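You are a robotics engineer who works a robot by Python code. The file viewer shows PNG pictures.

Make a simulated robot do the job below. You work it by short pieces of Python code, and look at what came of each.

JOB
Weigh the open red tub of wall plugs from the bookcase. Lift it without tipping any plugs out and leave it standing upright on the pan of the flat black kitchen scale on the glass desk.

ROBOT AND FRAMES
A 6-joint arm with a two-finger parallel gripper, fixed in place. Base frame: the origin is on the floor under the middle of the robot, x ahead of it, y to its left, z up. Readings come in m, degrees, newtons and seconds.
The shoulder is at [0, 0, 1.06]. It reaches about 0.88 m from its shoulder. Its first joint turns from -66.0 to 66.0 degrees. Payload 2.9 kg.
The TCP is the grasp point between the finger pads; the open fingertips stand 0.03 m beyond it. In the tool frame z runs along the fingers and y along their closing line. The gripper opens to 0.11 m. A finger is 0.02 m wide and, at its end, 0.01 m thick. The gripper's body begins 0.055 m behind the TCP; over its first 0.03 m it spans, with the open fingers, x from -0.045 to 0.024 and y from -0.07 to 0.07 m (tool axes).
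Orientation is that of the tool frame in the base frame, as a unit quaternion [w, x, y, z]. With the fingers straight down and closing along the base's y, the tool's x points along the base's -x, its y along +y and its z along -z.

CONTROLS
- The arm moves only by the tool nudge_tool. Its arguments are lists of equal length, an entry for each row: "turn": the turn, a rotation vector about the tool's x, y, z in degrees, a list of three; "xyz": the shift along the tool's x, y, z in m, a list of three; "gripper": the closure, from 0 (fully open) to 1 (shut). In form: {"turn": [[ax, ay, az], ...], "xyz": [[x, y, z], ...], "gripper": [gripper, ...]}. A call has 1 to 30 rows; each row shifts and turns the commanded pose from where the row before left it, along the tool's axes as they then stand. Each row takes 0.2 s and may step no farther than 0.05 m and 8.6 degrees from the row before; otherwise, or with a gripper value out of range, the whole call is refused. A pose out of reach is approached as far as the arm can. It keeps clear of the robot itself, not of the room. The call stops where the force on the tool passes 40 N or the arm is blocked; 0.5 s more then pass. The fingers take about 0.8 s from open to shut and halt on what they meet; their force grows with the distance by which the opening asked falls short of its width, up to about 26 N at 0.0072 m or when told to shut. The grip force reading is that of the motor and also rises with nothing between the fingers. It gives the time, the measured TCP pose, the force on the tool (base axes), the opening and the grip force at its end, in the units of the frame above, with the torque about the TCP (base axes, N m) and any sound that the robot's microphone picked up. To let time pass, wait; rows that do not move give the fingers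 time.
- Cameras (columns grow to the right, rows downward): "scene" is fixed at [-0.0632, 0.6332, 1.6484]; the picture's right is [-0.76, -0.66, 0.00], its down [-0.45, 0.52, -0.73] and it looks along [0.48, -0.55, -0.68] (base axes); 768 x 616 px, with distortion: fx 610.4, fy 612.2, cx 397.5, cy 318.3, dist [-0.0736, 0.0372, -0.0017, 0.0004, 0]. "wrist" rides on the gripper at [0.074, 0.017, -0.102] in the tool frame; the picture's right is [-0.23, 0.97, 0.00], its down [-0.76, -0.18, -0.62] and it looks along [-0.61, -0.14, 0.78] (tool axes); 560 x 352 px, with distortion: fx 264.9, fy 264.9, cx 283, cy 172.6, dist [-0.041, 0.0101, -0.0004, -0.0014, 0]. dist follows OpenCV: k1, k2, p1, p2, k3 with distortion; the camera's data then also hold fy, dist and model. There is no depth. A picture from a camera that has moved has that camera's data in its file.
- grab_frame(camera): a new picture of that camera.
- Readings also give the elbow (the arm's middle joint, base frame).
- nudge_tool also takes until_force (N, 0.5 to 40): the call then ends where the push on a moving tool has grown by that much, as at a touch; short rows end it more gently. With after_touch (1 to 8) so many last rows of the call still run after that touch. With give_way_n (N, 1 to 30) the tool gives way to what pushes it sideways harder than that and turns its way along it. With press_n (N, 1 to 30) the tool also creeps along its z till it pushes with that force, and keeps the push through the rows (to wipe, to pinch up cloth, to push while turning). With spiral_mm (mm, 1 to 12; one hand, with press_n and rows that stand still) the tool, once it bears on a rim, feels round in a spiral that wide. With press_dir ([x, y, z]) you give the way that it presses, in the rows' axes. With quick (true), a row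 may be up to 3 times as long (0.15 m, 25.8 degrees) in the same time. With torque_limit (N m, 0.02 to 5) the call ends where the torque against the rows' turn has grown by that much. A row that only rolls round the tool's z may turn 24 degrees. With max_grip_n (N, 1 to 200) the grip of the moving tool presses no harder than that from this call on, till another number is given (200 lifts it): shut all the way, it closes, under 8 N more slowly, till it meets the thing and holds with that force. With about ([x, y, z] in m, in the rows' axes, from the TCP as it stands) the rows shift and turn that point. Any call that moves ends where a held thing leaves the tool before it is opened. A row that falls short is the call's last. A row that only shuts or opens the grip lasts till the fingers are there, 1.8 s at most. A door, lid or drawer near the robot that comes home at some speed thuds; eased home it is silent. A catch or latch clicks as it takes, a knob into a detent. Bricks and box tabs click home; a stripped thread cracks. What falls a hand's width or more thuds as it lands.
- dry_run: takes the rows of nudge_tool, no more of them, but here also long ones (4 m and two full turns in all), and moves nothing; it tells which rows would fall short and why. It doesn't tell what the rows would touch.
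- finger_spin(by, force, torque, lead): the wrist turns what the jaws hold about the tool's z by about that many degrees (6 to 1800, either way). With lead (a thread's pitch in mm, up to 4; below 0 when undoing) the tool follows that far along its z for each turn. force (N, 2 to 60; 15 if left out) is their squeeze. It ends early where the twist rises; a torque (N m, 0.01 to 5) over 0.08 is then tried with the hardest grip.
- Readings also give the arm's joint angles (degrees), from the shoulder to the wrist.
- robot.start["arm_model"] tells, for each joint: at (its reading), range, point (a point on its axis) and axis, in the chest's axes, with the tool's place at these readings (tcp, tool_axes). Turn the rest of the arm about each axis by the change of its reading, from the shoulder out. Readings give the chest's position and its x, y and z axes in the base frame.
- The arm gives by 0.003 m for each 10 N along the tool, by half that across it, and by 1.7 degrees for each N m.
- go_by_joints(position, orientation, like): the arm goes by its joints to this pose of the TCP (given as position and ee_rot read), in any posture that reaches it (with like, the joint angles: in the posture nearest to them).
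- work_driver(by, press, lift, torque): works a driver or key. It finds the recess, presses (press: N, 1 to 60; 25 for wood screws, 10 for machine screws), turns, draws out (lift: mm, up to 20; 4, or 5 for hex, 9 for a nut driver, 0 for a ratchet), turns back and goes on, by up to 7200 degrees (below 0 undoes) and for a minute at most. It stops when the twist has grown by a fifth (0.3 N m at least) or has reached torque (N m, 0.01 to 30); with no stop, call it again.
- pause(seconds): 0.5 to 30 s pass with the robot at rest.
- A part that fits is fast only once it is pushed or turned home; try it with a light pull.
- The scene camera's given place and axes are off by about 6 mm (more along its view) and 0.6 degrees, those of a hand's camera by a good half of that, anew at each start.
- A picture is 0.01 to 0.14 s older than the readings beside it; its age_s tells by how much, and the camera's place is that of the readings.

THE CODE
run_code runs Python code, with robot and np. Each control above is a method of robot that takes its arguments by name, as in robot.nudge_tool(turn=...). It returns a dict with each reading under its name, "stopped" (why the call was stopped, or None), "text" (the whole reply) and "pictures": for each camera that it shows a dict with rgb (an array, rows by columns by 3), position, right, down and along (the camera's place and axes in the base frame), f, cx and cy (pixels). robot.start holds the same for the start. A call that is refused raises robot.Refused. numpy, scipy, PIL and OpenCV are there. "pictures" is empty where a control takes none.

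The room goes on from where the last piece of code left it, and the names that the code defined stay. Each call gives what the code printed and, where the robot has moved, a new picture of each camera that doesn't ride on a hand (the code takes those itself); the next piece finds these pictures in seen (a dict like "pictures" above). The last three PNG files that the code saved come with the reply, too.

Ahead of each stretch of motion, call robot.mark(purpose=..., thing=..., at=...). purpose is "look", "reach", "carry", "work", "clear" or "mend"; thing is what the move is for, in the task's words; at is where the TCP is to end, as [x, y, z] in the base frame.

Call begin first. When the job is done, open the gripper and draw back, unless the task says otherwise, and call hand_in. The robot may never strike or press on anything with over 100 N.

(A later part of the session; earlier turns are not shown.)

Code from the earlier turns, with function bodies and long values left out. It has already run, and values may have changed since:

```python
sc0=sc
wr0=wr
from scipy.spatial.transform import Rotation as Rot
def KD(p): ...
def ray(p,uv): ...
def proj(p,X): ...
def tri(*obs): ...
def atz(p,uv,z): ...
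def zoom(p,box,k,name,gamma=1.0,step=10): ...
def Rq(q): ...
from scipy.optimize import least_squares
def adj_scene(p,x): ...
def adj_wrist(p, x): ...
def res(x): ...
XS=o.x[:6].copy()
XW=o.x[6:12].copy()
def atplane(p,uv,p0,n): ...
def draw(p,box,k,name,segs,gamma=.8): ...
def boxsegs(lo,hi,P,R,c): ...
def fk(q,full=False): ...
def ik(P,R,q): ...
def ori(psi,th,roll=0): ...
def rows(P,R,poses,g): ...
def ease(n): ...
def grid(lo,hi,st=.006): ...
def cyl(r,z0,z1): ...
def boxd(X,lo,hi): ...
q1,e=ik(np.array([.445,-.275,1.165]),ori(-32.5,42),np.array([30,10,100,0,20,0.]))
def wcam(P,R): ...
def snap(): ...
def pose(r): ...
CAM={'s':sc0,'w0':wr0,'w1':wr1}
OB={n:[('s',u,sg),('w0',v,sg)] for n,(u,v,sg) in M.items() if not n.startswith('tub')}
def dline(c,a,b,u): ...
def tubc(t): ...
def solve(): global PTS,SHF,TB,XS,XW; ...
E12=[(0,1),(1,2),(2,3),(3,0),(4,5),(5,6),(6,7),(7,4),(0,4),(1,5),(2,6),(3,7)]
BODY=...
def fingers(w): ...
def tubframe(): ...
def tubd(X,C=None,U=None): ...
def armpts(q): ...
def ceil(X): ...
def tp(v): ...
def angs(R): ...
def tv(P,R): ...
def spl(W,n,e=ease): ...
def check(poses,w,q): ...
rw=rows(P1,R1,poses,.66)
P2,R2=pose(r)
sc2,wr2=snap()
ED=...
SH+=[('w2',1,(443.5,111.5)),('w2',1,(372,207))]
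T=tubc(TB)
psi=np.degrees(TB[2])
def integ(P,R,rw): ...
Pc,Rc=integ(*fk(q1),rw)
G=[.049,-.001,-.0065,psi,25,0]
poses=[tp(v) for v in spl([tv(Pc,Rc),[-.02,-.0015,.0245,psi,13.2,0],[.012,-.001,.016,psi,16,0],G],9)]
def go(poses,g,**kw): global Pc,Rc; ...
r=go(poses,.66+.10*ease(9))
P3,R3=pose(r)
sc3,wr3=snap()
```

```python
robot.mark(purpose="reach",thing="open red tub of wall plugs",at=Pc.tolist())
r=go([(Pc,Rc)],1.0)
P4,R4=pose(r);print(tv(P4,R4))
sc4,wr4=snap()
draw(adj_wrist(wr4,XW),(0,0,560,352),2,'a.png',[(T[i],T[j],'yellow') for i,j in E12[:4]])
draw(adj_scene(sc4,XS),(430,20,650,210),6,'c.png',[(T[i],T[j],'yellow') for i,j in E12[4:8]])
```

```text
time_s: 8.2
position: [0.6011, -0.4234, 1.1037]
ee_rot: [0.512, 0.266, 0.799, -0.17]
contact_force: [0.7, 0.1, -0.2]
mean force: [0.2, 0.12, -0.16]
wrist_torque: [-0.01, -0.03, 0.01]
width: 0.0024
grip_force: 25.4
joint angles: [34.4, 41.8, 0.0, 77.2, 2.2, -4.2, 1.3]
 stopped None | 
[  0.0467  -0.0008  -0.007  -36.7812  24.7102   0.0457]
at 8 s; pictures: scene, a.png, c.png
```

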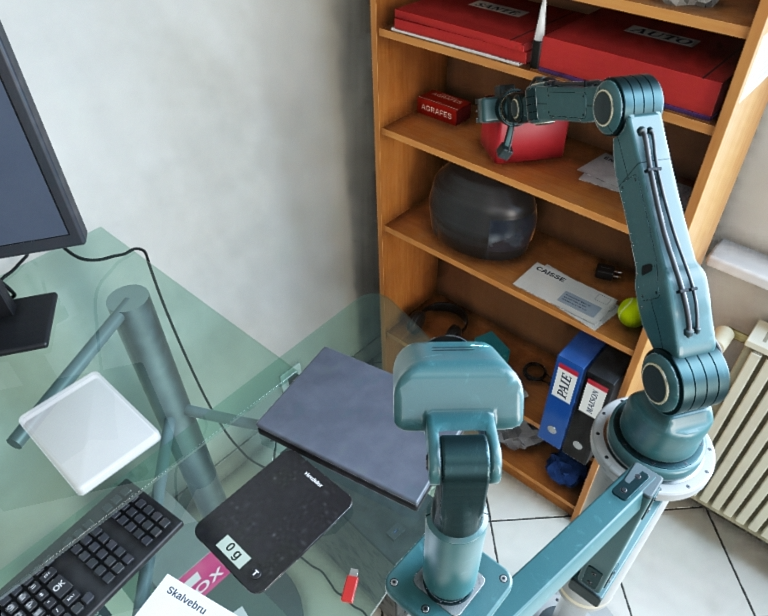

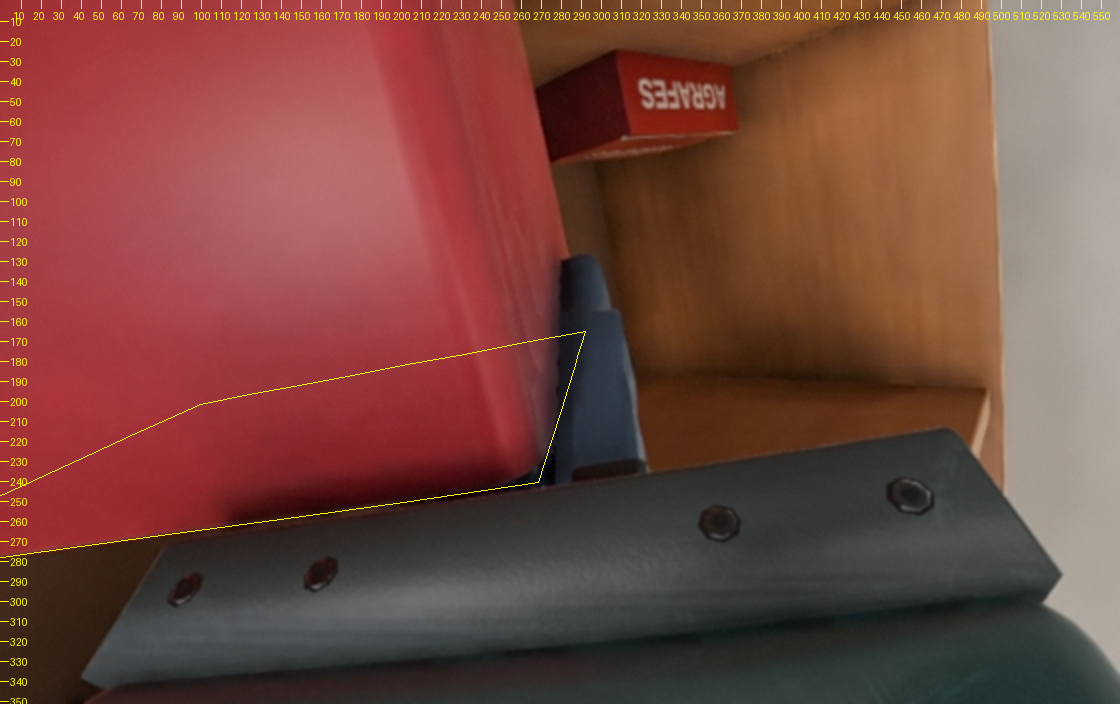

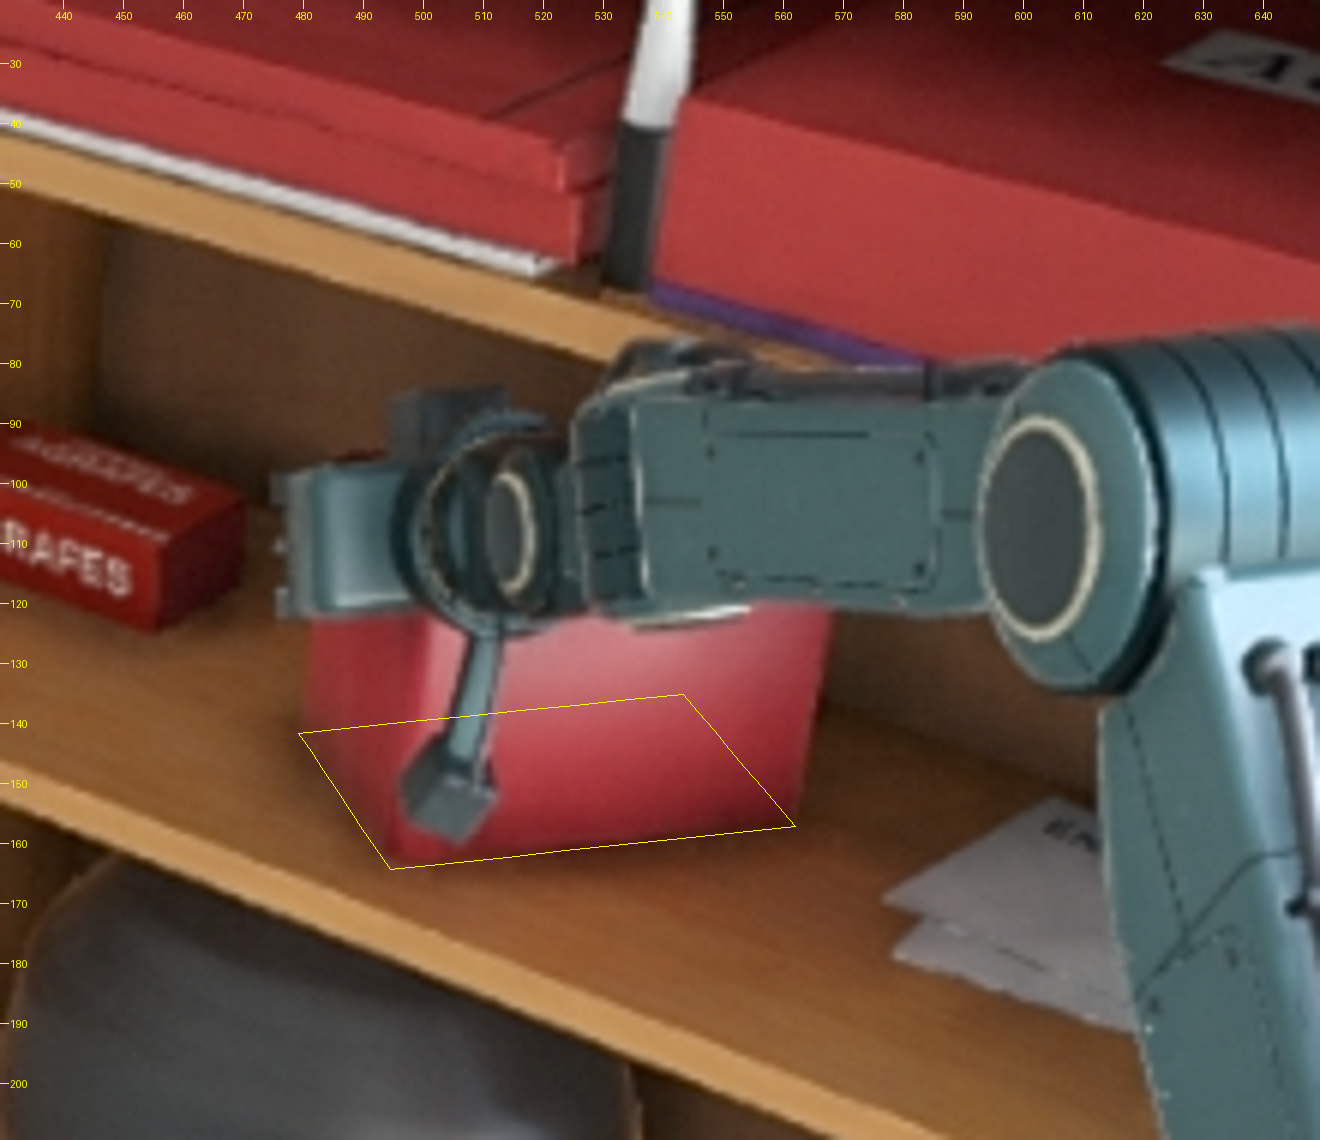

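```python
A=adj_scene(sc0,XS)
for nm,us in dict(xfar=[(280,453.5),(240,486),(202,519.5)],xnear=[(347,509),(305,551),(268,586)],ylow=[(300,454),(325,475),(347,493.5)],yhigh=[(198,539),(222,563.5),(248,589.5)]).items():print(nm,[atz(A,u,.745)[:2] for u in us])
TT=(T-P4)@R4   # tub corners in tool frame
v0=np.r_[Pc,angs(Rc)]
def bp(v):return np.array(v[:3]),ori(*v[3:])
poses=[bp(v0+np.r_[d,0,0,0]) for d in [(0,0,.002),(0,.002,.006),(-.001,.007,.010),(-.002,.015,.012),(-.002,.020,.013)]]
print([round(ceil(P+BODY@R.T),4) for P,R in poses])
robot.mark(purpose="carry",thing="open red tub of wall plugs",at=[0.351,0.365,0.847])
r=go(poses,1.0)
P5,R5=pose(r);print(tv(P5,R5))
sc5,wr5=snap();T5=P5+TT@R5.T
draw(adj_wrist(wr5,XW),(0,0,560,352),2,'a.png',[(T5[i],T5[j],'yellow') for i,j in E12[:4]+[(3,7)]])
draw(adj_scene(sc5,XS),(430,20,650,210),6,'c.png',[(T5[i],T5[j],'yellow') for i,j in E12[4:]])
```

```text
xfar [array([0.5117, 0.3021]), array([0.5129, 0.3913]), array([0.5099, 0.4727])]
xnear [array([0.3456, 0.3013]), array([0.3437, 0.3971]), array([0.3444, 0.4723])]
ylow [array([0.4842, 0.2792]), array([0.4197, 0.2799]), array([0.3658, 0.2806])]
yhigh [array([0.4865, 0.4976]), array([0.4249, 0.4969]), array([0.3628, 0.4959])]
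[np.float64(0.0166), np.float64(0.0147), np.float64(0.0146), np.float64(0.0141), np.float64(0.0131)]
time_s: 9.9
position: [0.6009, -0.4041, 1.1172]
ee_rot: [0.512, 0.267, 0.799, -0.169]
contact_force: [0.0, -0.5, -0.2]
wrist_torque: [0.05, -0.05, -0.04]
width: 0.0027
grip_force: 26.0
joint angles: [32.6, 39.1, 0.0, 79.8, 3.8, -3.9, 2.2]
 stopped None | 
[  0.035    0.0145   0.0065 -36.7449  24.7601   0.211 ]
at 10 s; pictures: scene, a.png, c.png
```

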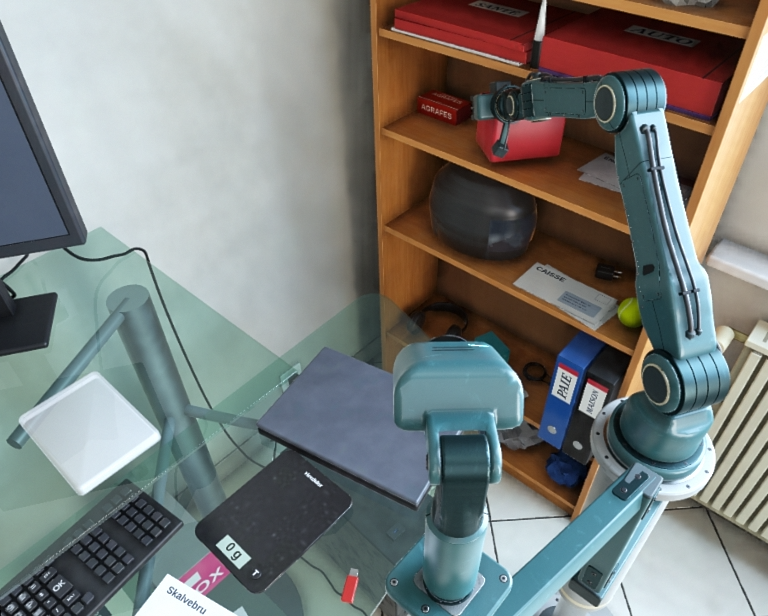

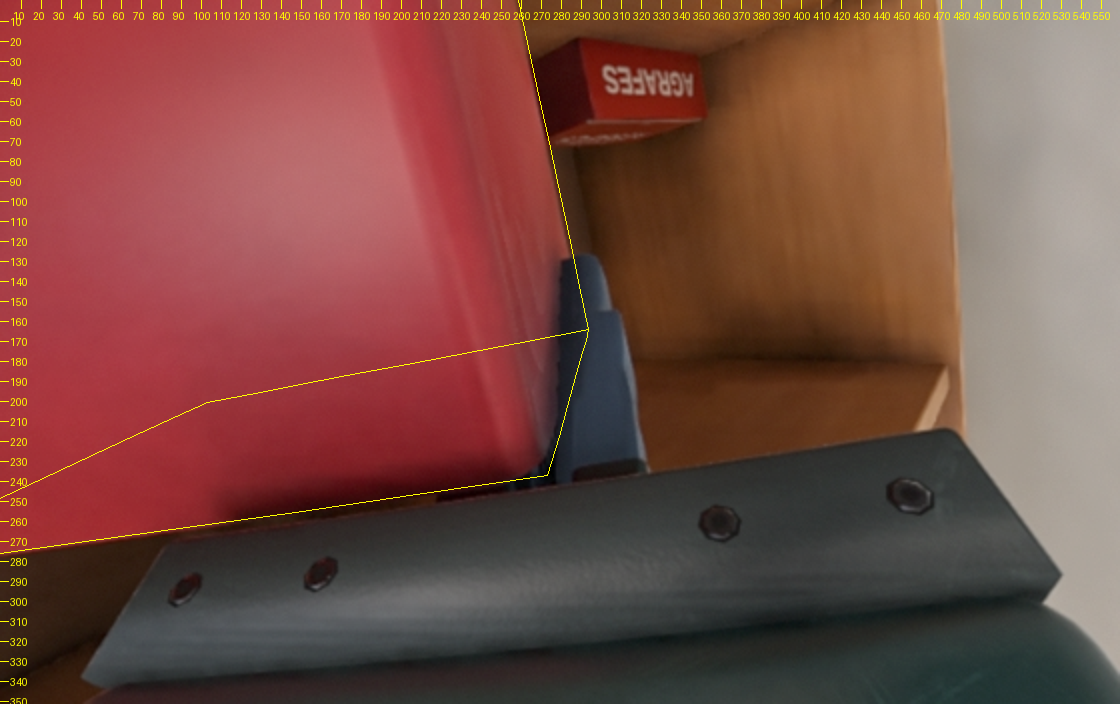

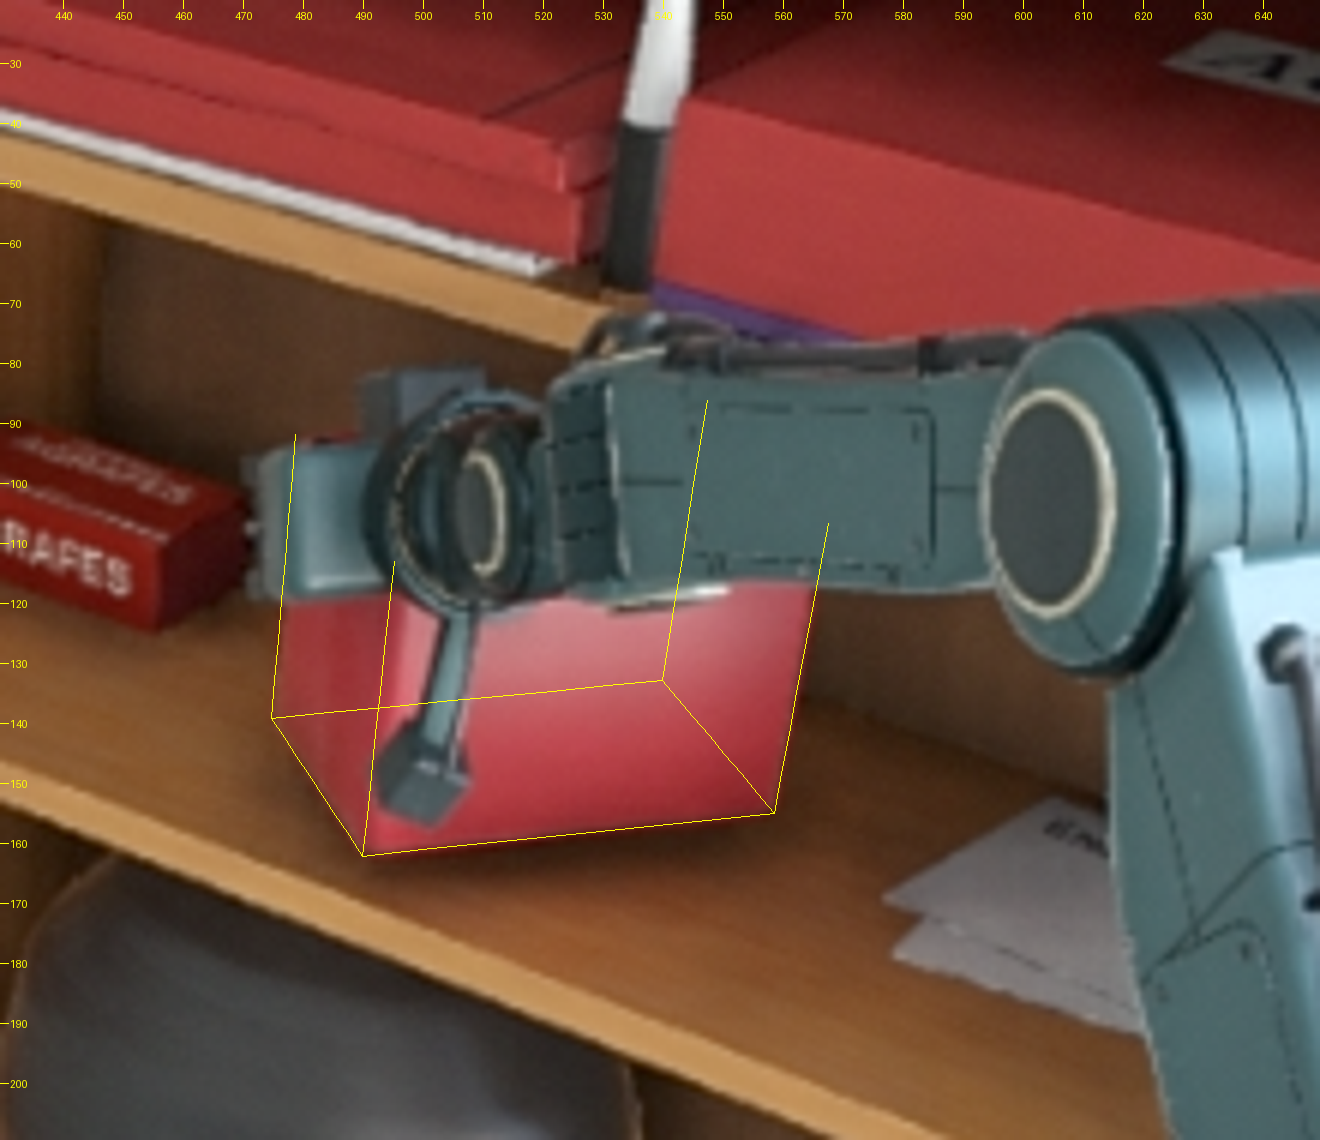

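```python
print('strut',tri((A,(187,410)),(adj_wrist(wr0,XW),(465,118))))
TP=np.vstack([np.linspace(TT[i],TT[j],14) for i,j in E12])
def report(poses,q,tub=True):
    for P,R in poses:
        q,e=ik(P,R,q);Xb=np.vstack([P+BODY@R.T,armpts(q)]);Xt=P+TP@R.T;X=np.vstack([Xb,Xt]) if tub else Xb
        print(P,np.round(angs(R),0),'ceil %.3f shelf %.3f glass %.3f laptop %.3f scale %.3f mast %.3f'%(ceil(X),boxd(X,(.13,-.7,0),(.89,-.36,1.0014)),boxd(X,(.435,.28,.98),(1,1.2,1.4)),boxd(X,(.25,0,0),(.64,.295,.758)),boxd(X,(.343,.28,0),(.513,.5,.745)),boxd(X,(.03,.31,.9),(.16,.44,1.35))),q.round(0),round(e,1))
Rf=ori(90,25);cb=(TT[4:].mean(0))@Rf.T;print('bottom centre offset',cb)
goal=np.array([.428,.372,.745])-cb;print(goal)
v=np.r_[Pc,angs(Rc)];print(v)
W=[v,[.592,-.31,v[2],-33,25,0],[.572,-.18,v[2],-14,25,0],[.535,-.04,1.06,20,25,0],[.455,.13,.93,62,25,0],[.372,.28,.882,86,25,0],[goal[0],goal[1],goal[2]+.018,90,25,0]]
def trap(n,a=.22):
    t=(np.arange(n)+.5)/n;w=np.minimum(1,np.minimum(t,1-t)/a);w=np.sin(w*np.pi/2);return np.cumsum(w)/w.sum()
poses=[bp(x) for x in spl(W,30,trap)]
report(poses,np.array([32.6,39,80,3.8,-4,2.]))
rw=rows(Pc,Rc,poses,1.);print(np.linalg.norm(rw['turn'],axis=1).max(),np.linalg.norm(rw['xyz'],axis=1).max())
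print(robot.dry_run(**rw)['text'])
```

```text
strut (array([0.7544, 0.3426, 0.7033]), [0.001, 0.001])
bottom centre offset [ 0.0775  0.0065 -0.1023]
[0.3505 0.3655 0.8473]
[  0.6008  -0.4049   1.1172 -36.8007  25.       0.    ]
[ 0.6005 -0.4003  1.1172] [-37.  25.   0.] ceil 0.013 shelf 0.013 glass 0.436 laptop 0.421 scale 0.645 mast 0.400 [32. 39. 81.  4. -4.  2.] 0.0
[ 0.5994 -0.3866  1.1172] [-37.  25.   0.] ceil 0.013 shelf 0.013 glass 0.431 laptop 0.413 scale 0.634 mast 0.392 [31. 37. 83.  5. -5.  3.] 0.0
[ 0.5976 -0.365   1.1172] [-36.  25.   0.] ceil 0.023 shelf 0.013 glass 0.424 laptop 0.400 scale 0.617 mast 0.381 [29. 35. 86.  6. -7.  4.] 0.0
[ 0.5949 -0.337   1.1172] [-35.  25.   0.] ceil 0.040 shelf 0.013 glass 0.414 laptop 0.384 scale 0.596 mast 0.368 [27. 33. 90.  7. -8.  4.] 0.0
[ 0.5914 -0.3046  1.1172] [-33.  25.   0.] ceil 0.063 shelf 0.013 glass 0.402 laptop 0.366 scale 0.572 mast 0.354 [ 24.  31.  95.   8. -10.   5.] 0.0
[ 0.5869 -0.2696  1.1172] [-29.  25.   0.] ceil 0.085 shelf 0.013 glass 0.391 laptop 0.351 scale 0.550 mast 0.341 [ 22.  28. 100.   6. -12.   4.] 0.0
[ 0.5816 -0.2341  1.1172] [-24.  25.   0.] ceil 0.089 shelf 0.013 glass 0.384 laptop 0.335 scale 0.531 mast 0.332 [ 21.  25. 104.   3. -14.   2.] 0.0
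[ 0.5758 -0.2001  1.1172] [-18.  25.   0.] ceil 0.089 shelf 0.013 glass 0.380 laptop 0.317 scale 0.514 mast 0.325 [ 20.  23. 108.  -2. -16.  -2.] 0.0
[ 0.5696 -0.168   1.1166] [-12.  25.   0.] ceil 0.096 shelf 0.030 glass 0.372 laptop 0.301 scale 0.497 mast 0.320 [ 20.  21. 111.  -7. -17.  -6.] 0.0
[ 0.5629 -0.1375  1.11  ] [-5. 25.  0.] ceil 0.119 shelf 0.062 glass 0.353 laptop 0.283 scale 0.480 mast 0.319 [ 20.  21. 114. -14. -18. -11.] 0.0
[ 0.5556 -0.1083  1.0979] [ 2. 25.  0.] ceil 0.148 shelf 0.094 glass 0.334 laptop 0.260 scale 0.462 mast 0.321 [ 20.  21. 116. -22. -20. -18.] 0.0
[ 0.5477 -0.08    1.0828] [10. 25.  0.] ceil 0.176 shelf 0.118 glass 0.311 laptop 0.233 scale 0.430 mast 0.325 [ 21.  23. 119. -30. -20. -25.] 0.0
[ 0.5392 -0.0525  1.0669] [17. 25.  0.] ceil 0.194 shelf 0.145 glass 0.290 laptop 0.209 scale 0.392 mast 0.329 [ 22.  25. 120. -37. -20. -33.] 0.0
[ 0.53   -0.0258  1.0516] [24. 25.  0.] ceil 0.196 shelf 0.172 glass 0.270 laptop 0.191 scale 0.355 mast 0.332 [ 21.  27. 121. -43. -19. -39.] 0.0
[ 0.5199 -0.0004  1.0332] [30. 25.  0.] ceil 0.200 shelf 0.201 glass 0.249 laptop 0.173 scale 0.317 mast 0.337 [ 21.  30. 122. -48. -18. -46.] 0.0
[0.509  0.024  1.0123] [37. 25.  0.] ceil 0.208 shelf 0.231 glass 0.219 laptop 0.152 scale 0.278 mast 0.341 [ 20.  33. 123. -52. -16. -53.] 0.0
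[0.4974 0.0479 0.9904] [43. 25.  0.] ceil 0.215 shelf 0.224 glass 0.190 laptop 0.130 scale 0.240 mast 0.345 [ 20.  37. 123. -56. -15. -60.] 0.0
[0.485  0.0721 0.9689] [49. 25.  0.] ceil 0.224 shelf 0.220 glass 0.162 laptop 0.108 scale 0.203 mast 0.345 [ 18.  41. 123. -59. -13. -66.] 0.0
[0.4721 0.0969 0.9495] [55. 25.  0.] ceil 0.236 shelf 0.224 glass 0.135 laptop 0.089 scale 0.168 mast 0.324 [ 16.  44. 123. -61. -11. -70.] 0.0
[0.4585 0.1231 0.9334] [61. 25.  0.] ceil 0.250 shelf 0.236 glass 0.111 laptop 0.073 scale 0.135 mast 0.301 [ 14.  47. 123. -62. -10. -74.] 0.0
[0.4436 0.1506 0.9211] [66. 25.  0.] ceil 0.268 shelf 0.255 glass 0.090 laptop 0.060 scale 0.104 mast 0.277 [ 11.  49. 123. -63.  -8. -77.] 0.0
[0.426  0.1792 0.9104] [72. 25.  0.] ceil 0.288 shelf 0.277 glass 0.076 laptop 0.050 scale 0.076 mast 0.251 [  7.  51. 123. -64.  -7. -79.] 0.0
[0.4074 0.2087 0.9009] [77. 25.  0.] ceil 0.312 shelf 0.302 glass 0.074 laptop 0.040 scale 0.055 mast 0.224 [  4.  52. 122. -64.  -6. -81.] 0.0
[0.3898 0.2395 0.8922] [82. 25.  0.] ceil 0.338 shelf 0.331 glass 0.081 laptop 0.032 scale 0.045 mast 0.197 [ -1.  54. 122. -64.  -6. -82.] 0.0
[0.3755 0.2705 0.8843] [85. 25.  0.] ceil 0.360 shelf 0.357 glass 0.065 laptop 0.024 scale 0.037 mast 0.173 [ -6.  55. 121. -64.  -8. -82.] 0.0
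[0.3656 0.3001 0.8774] [87. 25.  0.] ceil 0.382 shelf 0.383 glass 0.057 laptop 0.017 scale 0.030 mast 0.155 [-10.  56. 119. -64. -10. -81.] 0.0
[0.3585 0.3268 0.8721] [89. 25.  0.] ceil 0.402 shelf 0.405 glass 0.058 laptop 0.012 scale 0.024 mast 0.143 [-14.  57. 118. -63. -12. -79.] 0.0
[0.3538 0.3477 0.8683] [90. 25.  0.] ceil 0.417 shelf 0.423 glass 0.055 laptop 0.009 scale 0.021 mast 0.138 [-17.  58. 116. -63. -13. -77.] 0.0
[0.3513 0.361  0.866 ] [90. 25.  0.] ceil 0.427 shelf 0.435 glass 0.056 laptop 0.019 scale 0.018 mast 0.135 [-19.  59. 115. -62. -15. -75.] 0.0
[0.3505 0.3655 0.8653] [90. 25.  0.] ceil 0.430 shelf 0.439 glass 0.056 laptop 0.024 scale 0.018 mast 0.134 [-20.  59. 114. -62. -15. -75.] 0.0
7.421566505453628 0.036481030345740274
every row is in reach
at 10 s; pictures: scene
```

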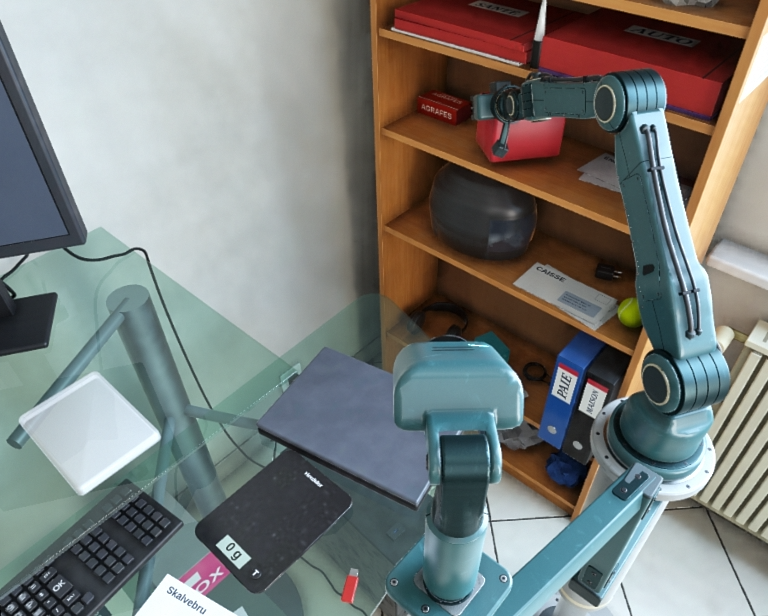

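```python
W=[v,[.592,-.31,v[2]+.004,-33,25,0],[.572,-.18,v[2]+.005,-14,25,0],[.535,-.04,1.065,20,25,0],[.455,.13,.945,62,25,0],[.372,.28,.897,86,25,0],[goal[0],goal[1],goal[2]+.028,90,25,0]]
poses=[bp(x) for x in spl(W,30,trap)]
print(min(ceil(P+BODY@R.T) for P,R in poses),min(boxd(P+np.vstack([BODY,TP])@R.T,(.435,.28,.98),(1,1.2,1.4)) for P,R in poses))
robot.mark(purpose="carry",thing="open red tub of wall plugs",at=goal.tolist())
r=go(poses,1.0)
P6,R6=pose(r);print(angs(R6))
sc6,wr6=snap();T6=P6+TT@R6.T;print(T6)
draw(adj_wrist(wr6,XW),(0,0,560,352),2,'a.png',[(T6[i],T6[j],'yellow') for i,j in E12[:4]+[(3,7)]])
Tg=T6.copy();Tg[:,2]=.745
draw(adj_scene(sc6,XS),(170,370,430,610),5,'c.png',[(T6[i],T6[j],'yellow') for i,j in E12]+[(Tg[i],Tg[j],'lime') for i,j in E12[4:8]])
```

```text
0.012125691497818947 0.04644571538013629
time_s: 16.3
position: [0.3513, 0.3669, 0.8768]
ee_rot: [0.381, -0.595, 0.597, 0.379]
contact_force: [-0.6, 0.4, -0.3]
wrist_torque: [0.02, 0.07, 0.05]
width: 0.0027
grip_force: 25.4
joint angles: [-20.0, 57.0, 0.0, 114.8, -61.4, -14.4, -73.6]
 stopped None | 
[np.float64(89.75308821288411), np.float64(24.95803685626499), np.float64(-0.054644251052018124)]
[[0.3503 0.3202 0.884 ]
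 [0.5069 0.3196 0.8843]
 [0.5073 0.427  0.8838]
 [0.3507 0.4276 0.8836]
 [0.3505 0.3197 0.7747]
 [0.507  0.3191 0.775 ]
 [0.5075 0.4265 0.7745]
 [0.3509 0.4272 0.7742]]
at 16 s; pictures: scene, a.png, c.png
```

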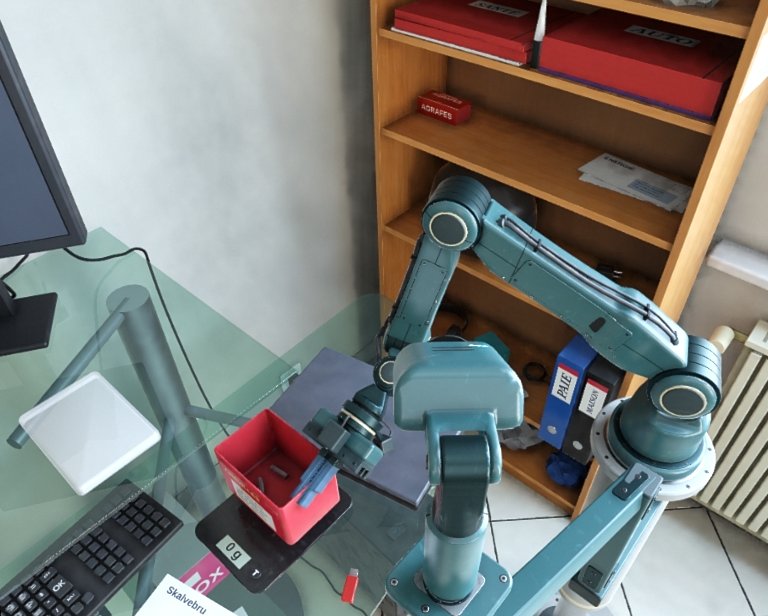

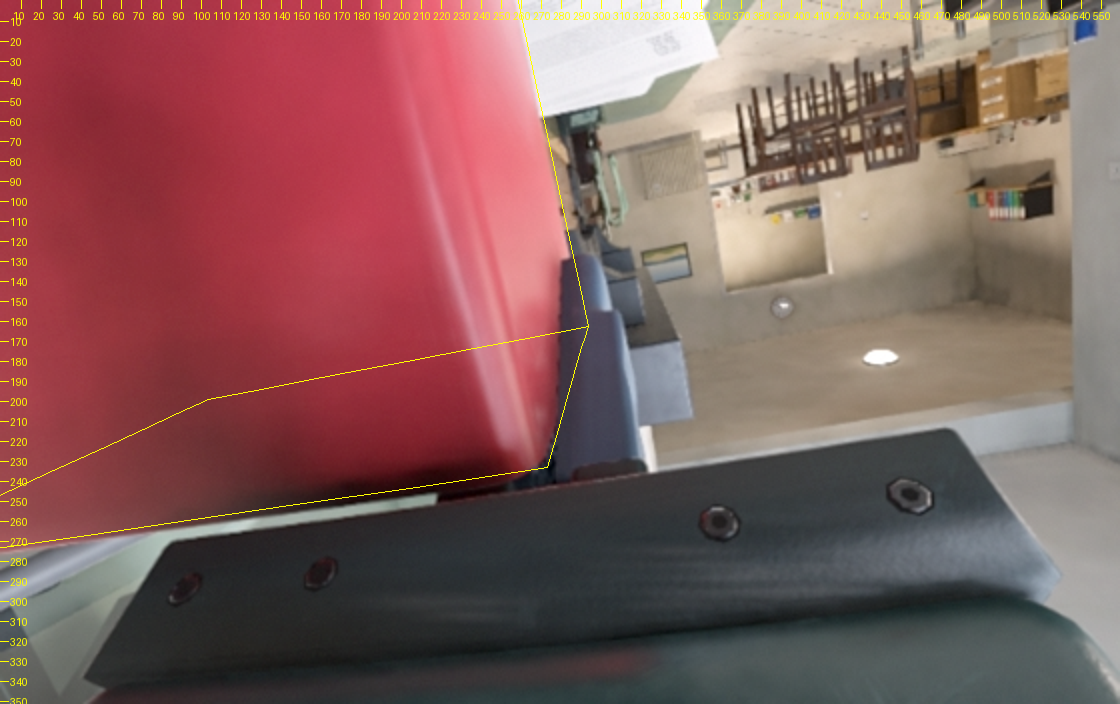

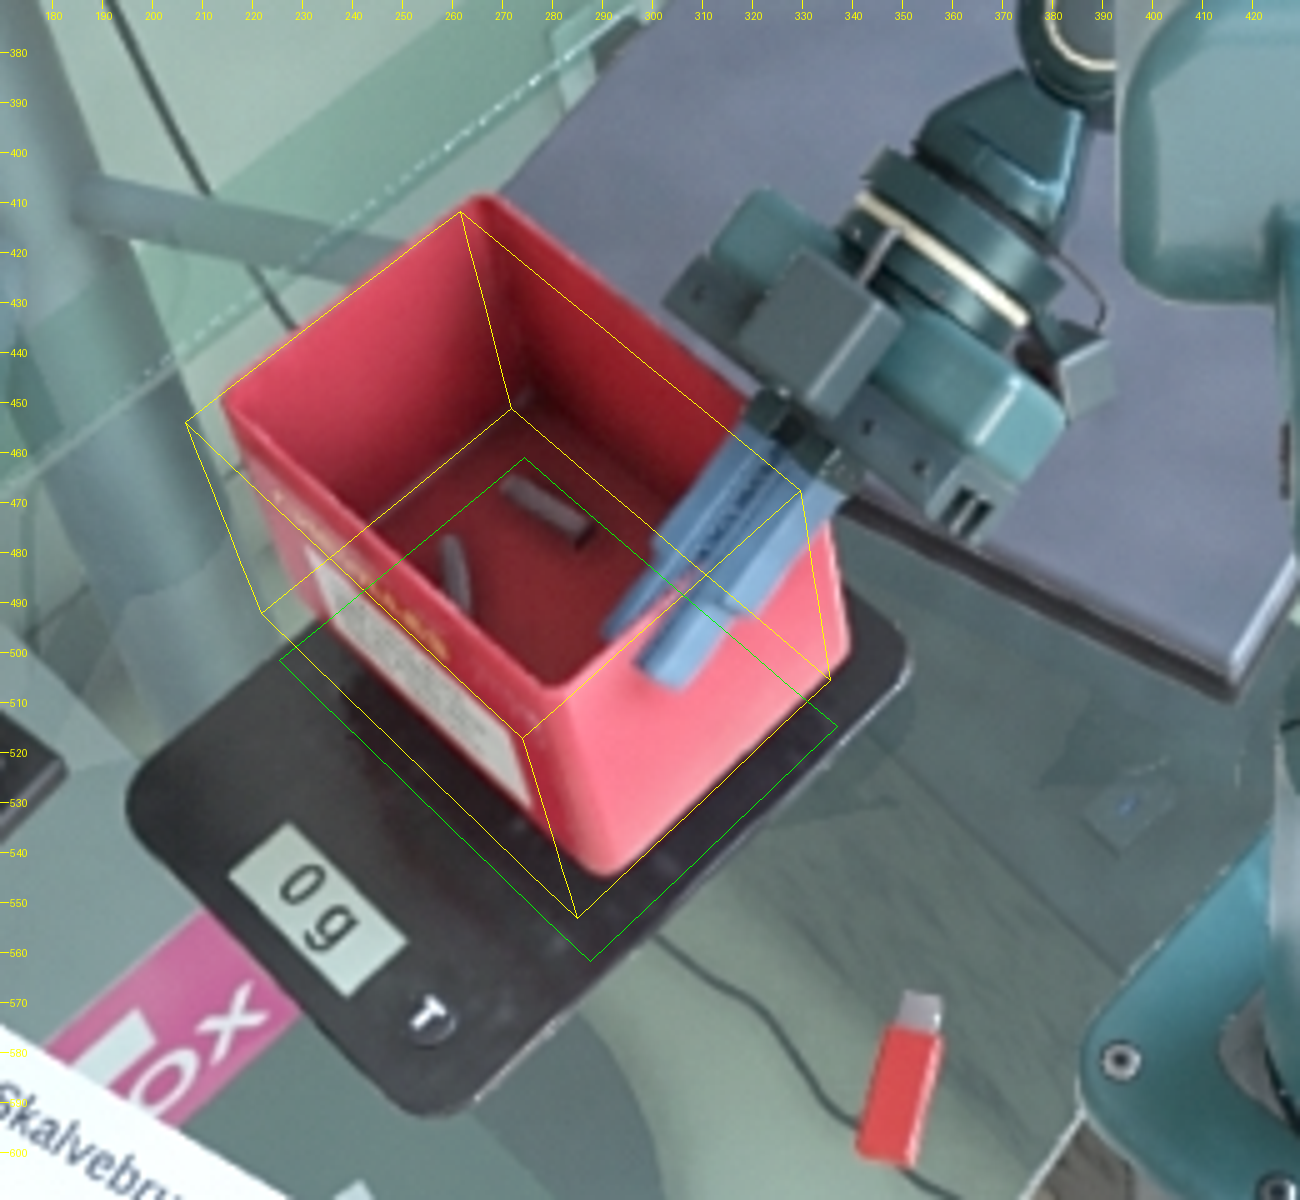

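```python
import inspect
EX=[((-.01,.0014,.029),(296.5,501.5)),((-.01,.0114,.029),(302,506.5)),((-.01,-.0114,.029),(289.5,495.5))]
for t,u in EX:print(proj(adj_scene(sc6,XS),P6+R6@np.array(t)),u)
# hand camera as an extra exact observer of these tool-fixed points
for i,(t,u) in enumerate(EX):
    X=P6+R6@np.array(t);OB['f%d'%i]=[('s',u,1.)]
FIX={'f%d'%i:P6+R6@np.array(t) for i,(t,u) in enumerate(EX)}
for k in FIX:OB.pop(k)
_ls=least_squares
def least_squares(f,x0,**kw):
    return _ls(lambda x:np.r_[f(x),np.concatenate([(proj(adj_scene(sc0,x[:6]),P6+R6@np.array(t))[0]-u)/1.2 for t,u in EX])],x0,**kw)
TBold=TB.copy();solve();least_squares=_ls
A=adj_scene(sc0,XS);zsc=PTS['logo'][2]
for nm,us in dict(xfar=[(280,453.5),(240,486),(202,519.5)],xnear=[(347,509),(305,551),(268,586)],ylow=[(300,454),(325,475),(347,493.5)],yhigh=[(198,539),(222,563.5),(248,589.5)],disp=[(227,534),(251,557.5),(255.5,573)]).items():print(nm,[atz(A,u,zsc)[:2] for u in us])
print('tub top',[atz(A,u,.884)[:2] for u in [(266,407),(212.5,448.5),(280,511)]],'bottom',[atz(A,u,.7745)[:2] for u in [(290,547),(341,499),(229,488)]])
draw(adj_scene(sc6,XS),(170,370,430,610),5,'c.png',[(T6[i],T6[j],'yellow') for i,j in E12])
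```

```text
[[291.5515 506.5641]] (296.5, 501.5)
[[296.2711 510.795 ]] (302, 506.5)
[[285.5884 501.2124]] (289.5, 495.5)
18.837253576338266 1.9297374089916368 [-0.0023  0.0083  0.0116  0.0044 -0.0058  0.0028] [ 0.0026 -0.0053 -0.0008  0.0038 -0.0057  0.0041] 0.028366367709636957
tub [ 0.5646 -0.395  -0.6438  0.1575  0.1083  0.1101  1.0004] -36.88626897532358 [0.0015 0.0012 0.0101 0.0014 0.0026 0.0008 0.0012]
shelf [-0.3677 -0.0022  1.2139] [0.001  0.0038 0.001 ]
{'logo': array([0.4548, 0.3049, 0.7376]), 'scalec': array([0.5087, 0.2918, 0.7379]), 'lap2': array([0.5917, 0.298 , 0.7505]), 'leg': array([0.7851, 0.3665, 0.9939]), 'ag1': array([ 0.7445, -0.4916,  1.0005]), 'shA': array([ 0.8692, -0.3667,  1.0001])}
xfar [array([0.5159, 0.3081]), array([0.5173, 0.3987]), array([0.5145, 0.4813])]
xnear [array([0.3471, 0.3076]), array([0.3454, 0.4048]), array([0.3462, 0.4811])]
ylow [array([0.4878, 0.285 ]), array([0.4223, 0.2858]), array([0.3676, 0.2866])]
yhigh [array([0.4907, 0.5066]), array([0.4281, 0.506 ]), array([0.365 , 0.5051])]
disp [array([0.4623, 0.4695]), array([0.4015, 0.4691]), array([0.3765, 0.4806])]
tub top [array([0.5091, 0.3166]), array([0.5088, 0.424 ]), array([0.3504, 0.4251])] bottom [array([0.351 , 0.4251]), array([0.3506, 0.3144]), array([0.5047, 0.423 ])]
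at 16 s; pictures: c.png
```

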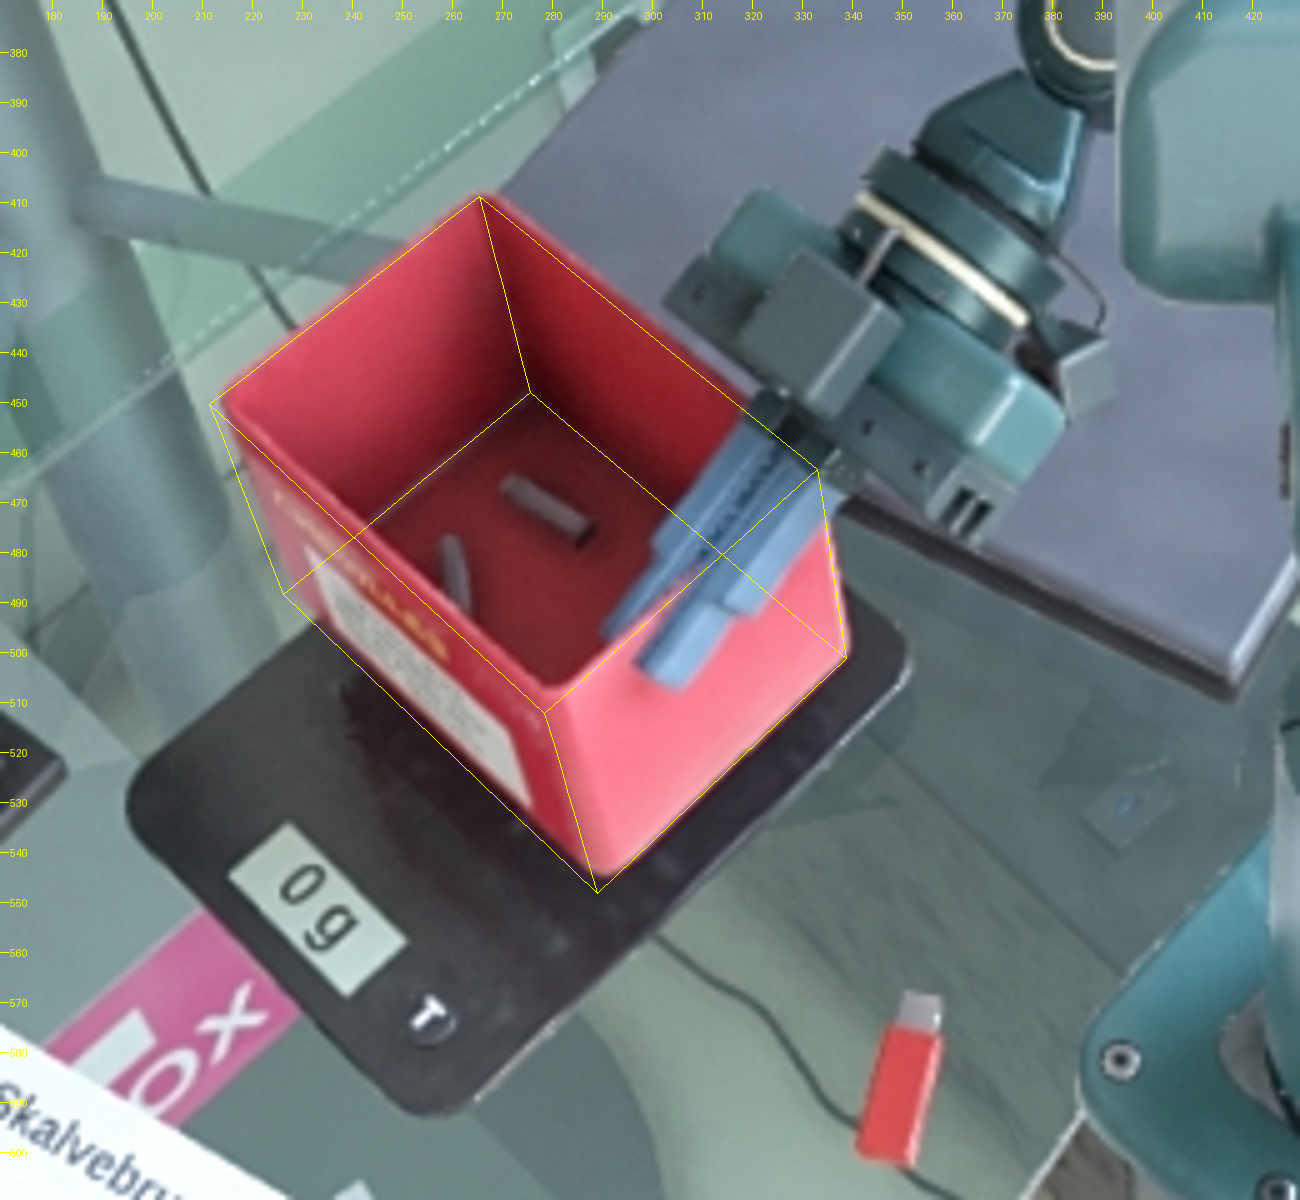

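```python
Ps=Pc.copy();Rs=Rc.copy()
ds=[np.array([.002*u,.012*u,-.025*(i+1)/6]) for i,u in enumerate([.25,.5,.72,.88,.97,1])]
ds+=[ds[-1]+[0,0,-.0013*(i+1)] for i in range(20)]
robot.mark(purpose="carry",thing="open red tub of wall plugs",at=(Ps+[.002,.012,-.0365]).tolist())
r=go([(Ps+d,Rs) for d in ds],1.0,until_force=2.5)
P7,R7=pose(r);print(angs(R7),r['text'])
sc7,wr7=snap();T7=P7+TT@R7.T;print(T7[4:])
zoom(wr7,(0,0,560,352),2,'a.png',.8,20)
zoom(sc7,(170,370,430,610),5,'c.png',.8)
```

```text
time_s: 19.9
position: [0.3535, 0.3781, 0.8422]
ee_rot: [0.382, -0.596, 0.596, 0.379]
contact_force: [-0.3, -0.6, -0.3]
wrist_torque: [0.08, 0.03, -0.04]
width: 0.0027
grip_force: 26.4
joint angles: [-21.4, 62.7, 0.0, 110.9, -61.7, -16.6, -74.8]
 stopped stopped in row 15: the force on the tool changed by as much as was asked; the commanded pose now lies on the row's line, as far along as the tool got | topped in row 15: the force on the tool changed by as much as was asked; the commanded pose now lies on the row's line, as far along as the tool got
[np.float64(89.77413081718046), np.float64(24.889416676675147), np.float64(-0.2258691828195296)] time_s: 19.9
position: [0.3535, 0.3781, 0.8422]
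ee_rot: [0.382, -0.596, 0.596, 0.379]
contact_force: [-0.3, -0.6, -0.3]
wrist_torque: [0.08, 0.03, -0.04]
width: 0.0027
grip_force: 26.4
joint angles: [-21.4, 62.7, 0.0, 110.9, -61.7, -16.6, -74.8]
elbow: [0.3162, 0.1231, 1.1998]
joints allow a turn about the tool's z of: [240.0, -90.0]
chest position: [0.0009, -0.0007, 1.0598]
chest axes: [[1.0, 0.0, 0.0], [0.0, 1.0, 0.0], [0.0, 0.0, 1.0]]
stopped in row 15: the force on the tool changed by as much as was asked; the commanded pose now lies on the row's line, as far along as the tool got
[[0.353  0.3311 0.7401]
 [0.5096 0.3307 0.7407]
 [0.5098 0.4381 0.7404]
 [0.3533 0.4385 0.7397]]
at 20 s; pictures: scene, a.png, c.png
```

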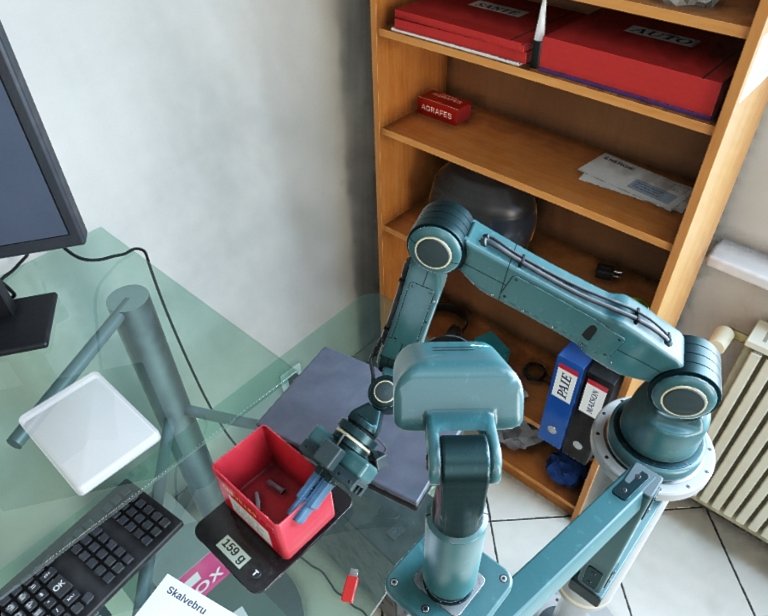

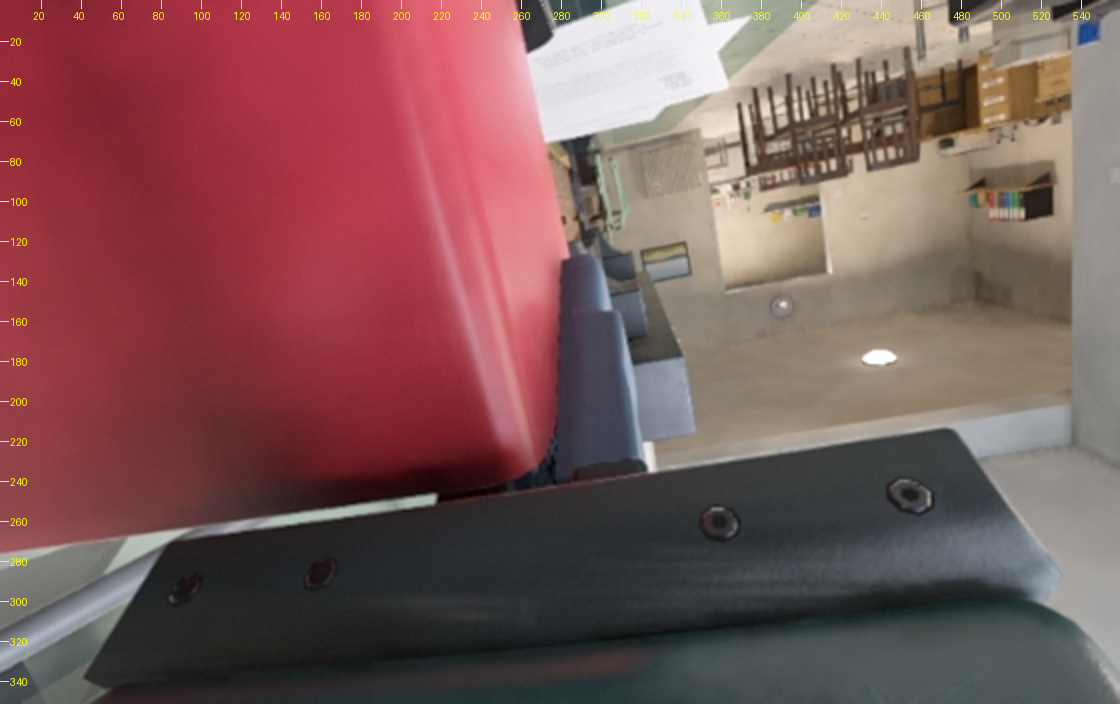

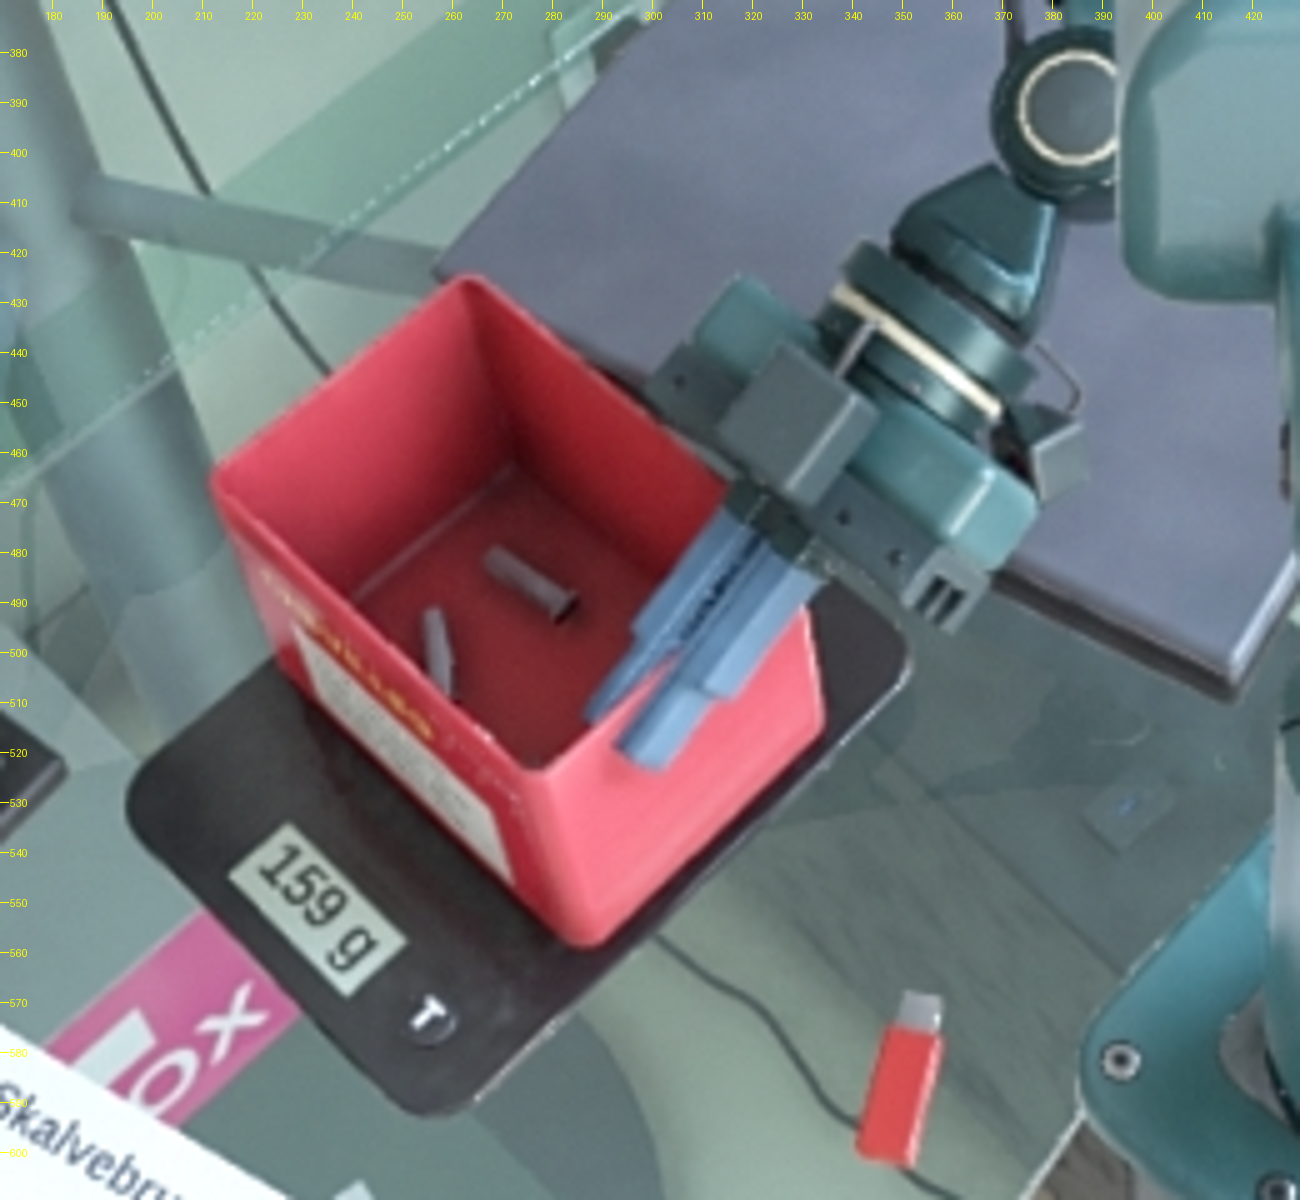

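```python
end=P7+[-.012,-.125,.085]
robot.mark(purpose="clear",thing="open red tub of wall plugs",at=end.tolist())
r=go([(Pc,Rc)],.72)
v=np.r_[Pc,angs(Rc)]
poses=[bp(x) for x in spl([v,v+[0,-.025,.028,0,0,0],v+[-.012,-.125,.085,-5,0,0]],8)]
report(poses,np.array([-21.4,62.7,110.9,-61.7,-16.6,-74.8]),False)
gs=[.72,.72,.72,.6,.4,.2,0,0]
print(robot.dry_run(**rows(Pc,Rc,poses,gs))['text'])
sc8,wr8=snap()
zoom(wr8,(0,0,560,352),2,'a.png',.8,20)
zoom(sc8,(170,370,430,610),5,'c.png',.8)
```

```text
time_s: 20.6
position: [0.3535, 0.3781, 0.8422]
ee_rot: [0.382, -0.596, 0.596, 0.379]
contact_force: [-1.3, 0.7, -0.4]
mean force: [0.1, 0.26, 0.24]
wrist_torque: [-0.02, -0.02, 0.0]
width: 0.0307
grip_force: 0.1
joint angles: [-21.4, 62.8, 0.0, 110.9, -61.7, -16.6, -74.8]
 stopped None | 
[0.3535 0.374  0.8476] [90. 25. -0.] ceil 0.438 shelf 0.446 glass 0.071 laptop 0.034 scale 0.055 mast 0.137 [-21.  62. 112. -62. -16. -75.] 0.0
[0.3535 0.3626 0.8611] [90. 25. -0.] ceil 0.428 shelf 0.436 glass 0.059 laptop 0.047 scale 0.073 mast 0.137 [-19.  59. 114. -62. -15. -76.] 0.0
[0.3534 0.3447 0.877 ] [90. 25. -0.] ceil 0.414 shelf 0.421 glass 0.050 laptop 0.063 scale 0.096 mast 0.137 [-17.  57. 117. -63. -13. -77.] 0.0
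[0.3519 0.3226 0.8934] [89. 25. -0.] ceil 0.397 shelf 0.402 glass 0.046 laptop 0.080 scale 0.123 mast 0.138 [-14.  54. 120. -63. -11. -78.] 0.0
[0.349  0.2988 0.9081] [88. 25. -0.] ceil 0.379 shelf 0.381 glass 0.047 laptop 0.094 scale 0.149 mast 0.140 [-10.  51. 124. -64.  -9. -80.] 0.0
[0.3456 0.2764 0.9189] [86. 25. -0.] ceil 0.364 shelf 0.362 glass 0.061 laptop 0.105 scale 0.173 mast 0.145 [ -7.  49. 128. -64.  -8. -82.] 0.0
[0.3427 0.2597 0.9252] [85. 25. -0.] ceil 0.352 shelf 0.349 glass 0.076 laptop 0.112 scale 0.190 mast 0.150 [ -4.  47. 130. -65.  -7. -84.] 0.0
[0.3415 0.2531 0.9272] [85. 25. -0.] ceil 0.347 shelf 0.344 glass 0.083 laptop 0.114 scale 0.196 mast 0.153 [ -3.  47. 131. -65.  -7. -85.] 0.0
every row is in reach
at 21 s; pictures: scene, a.png, c.png
```

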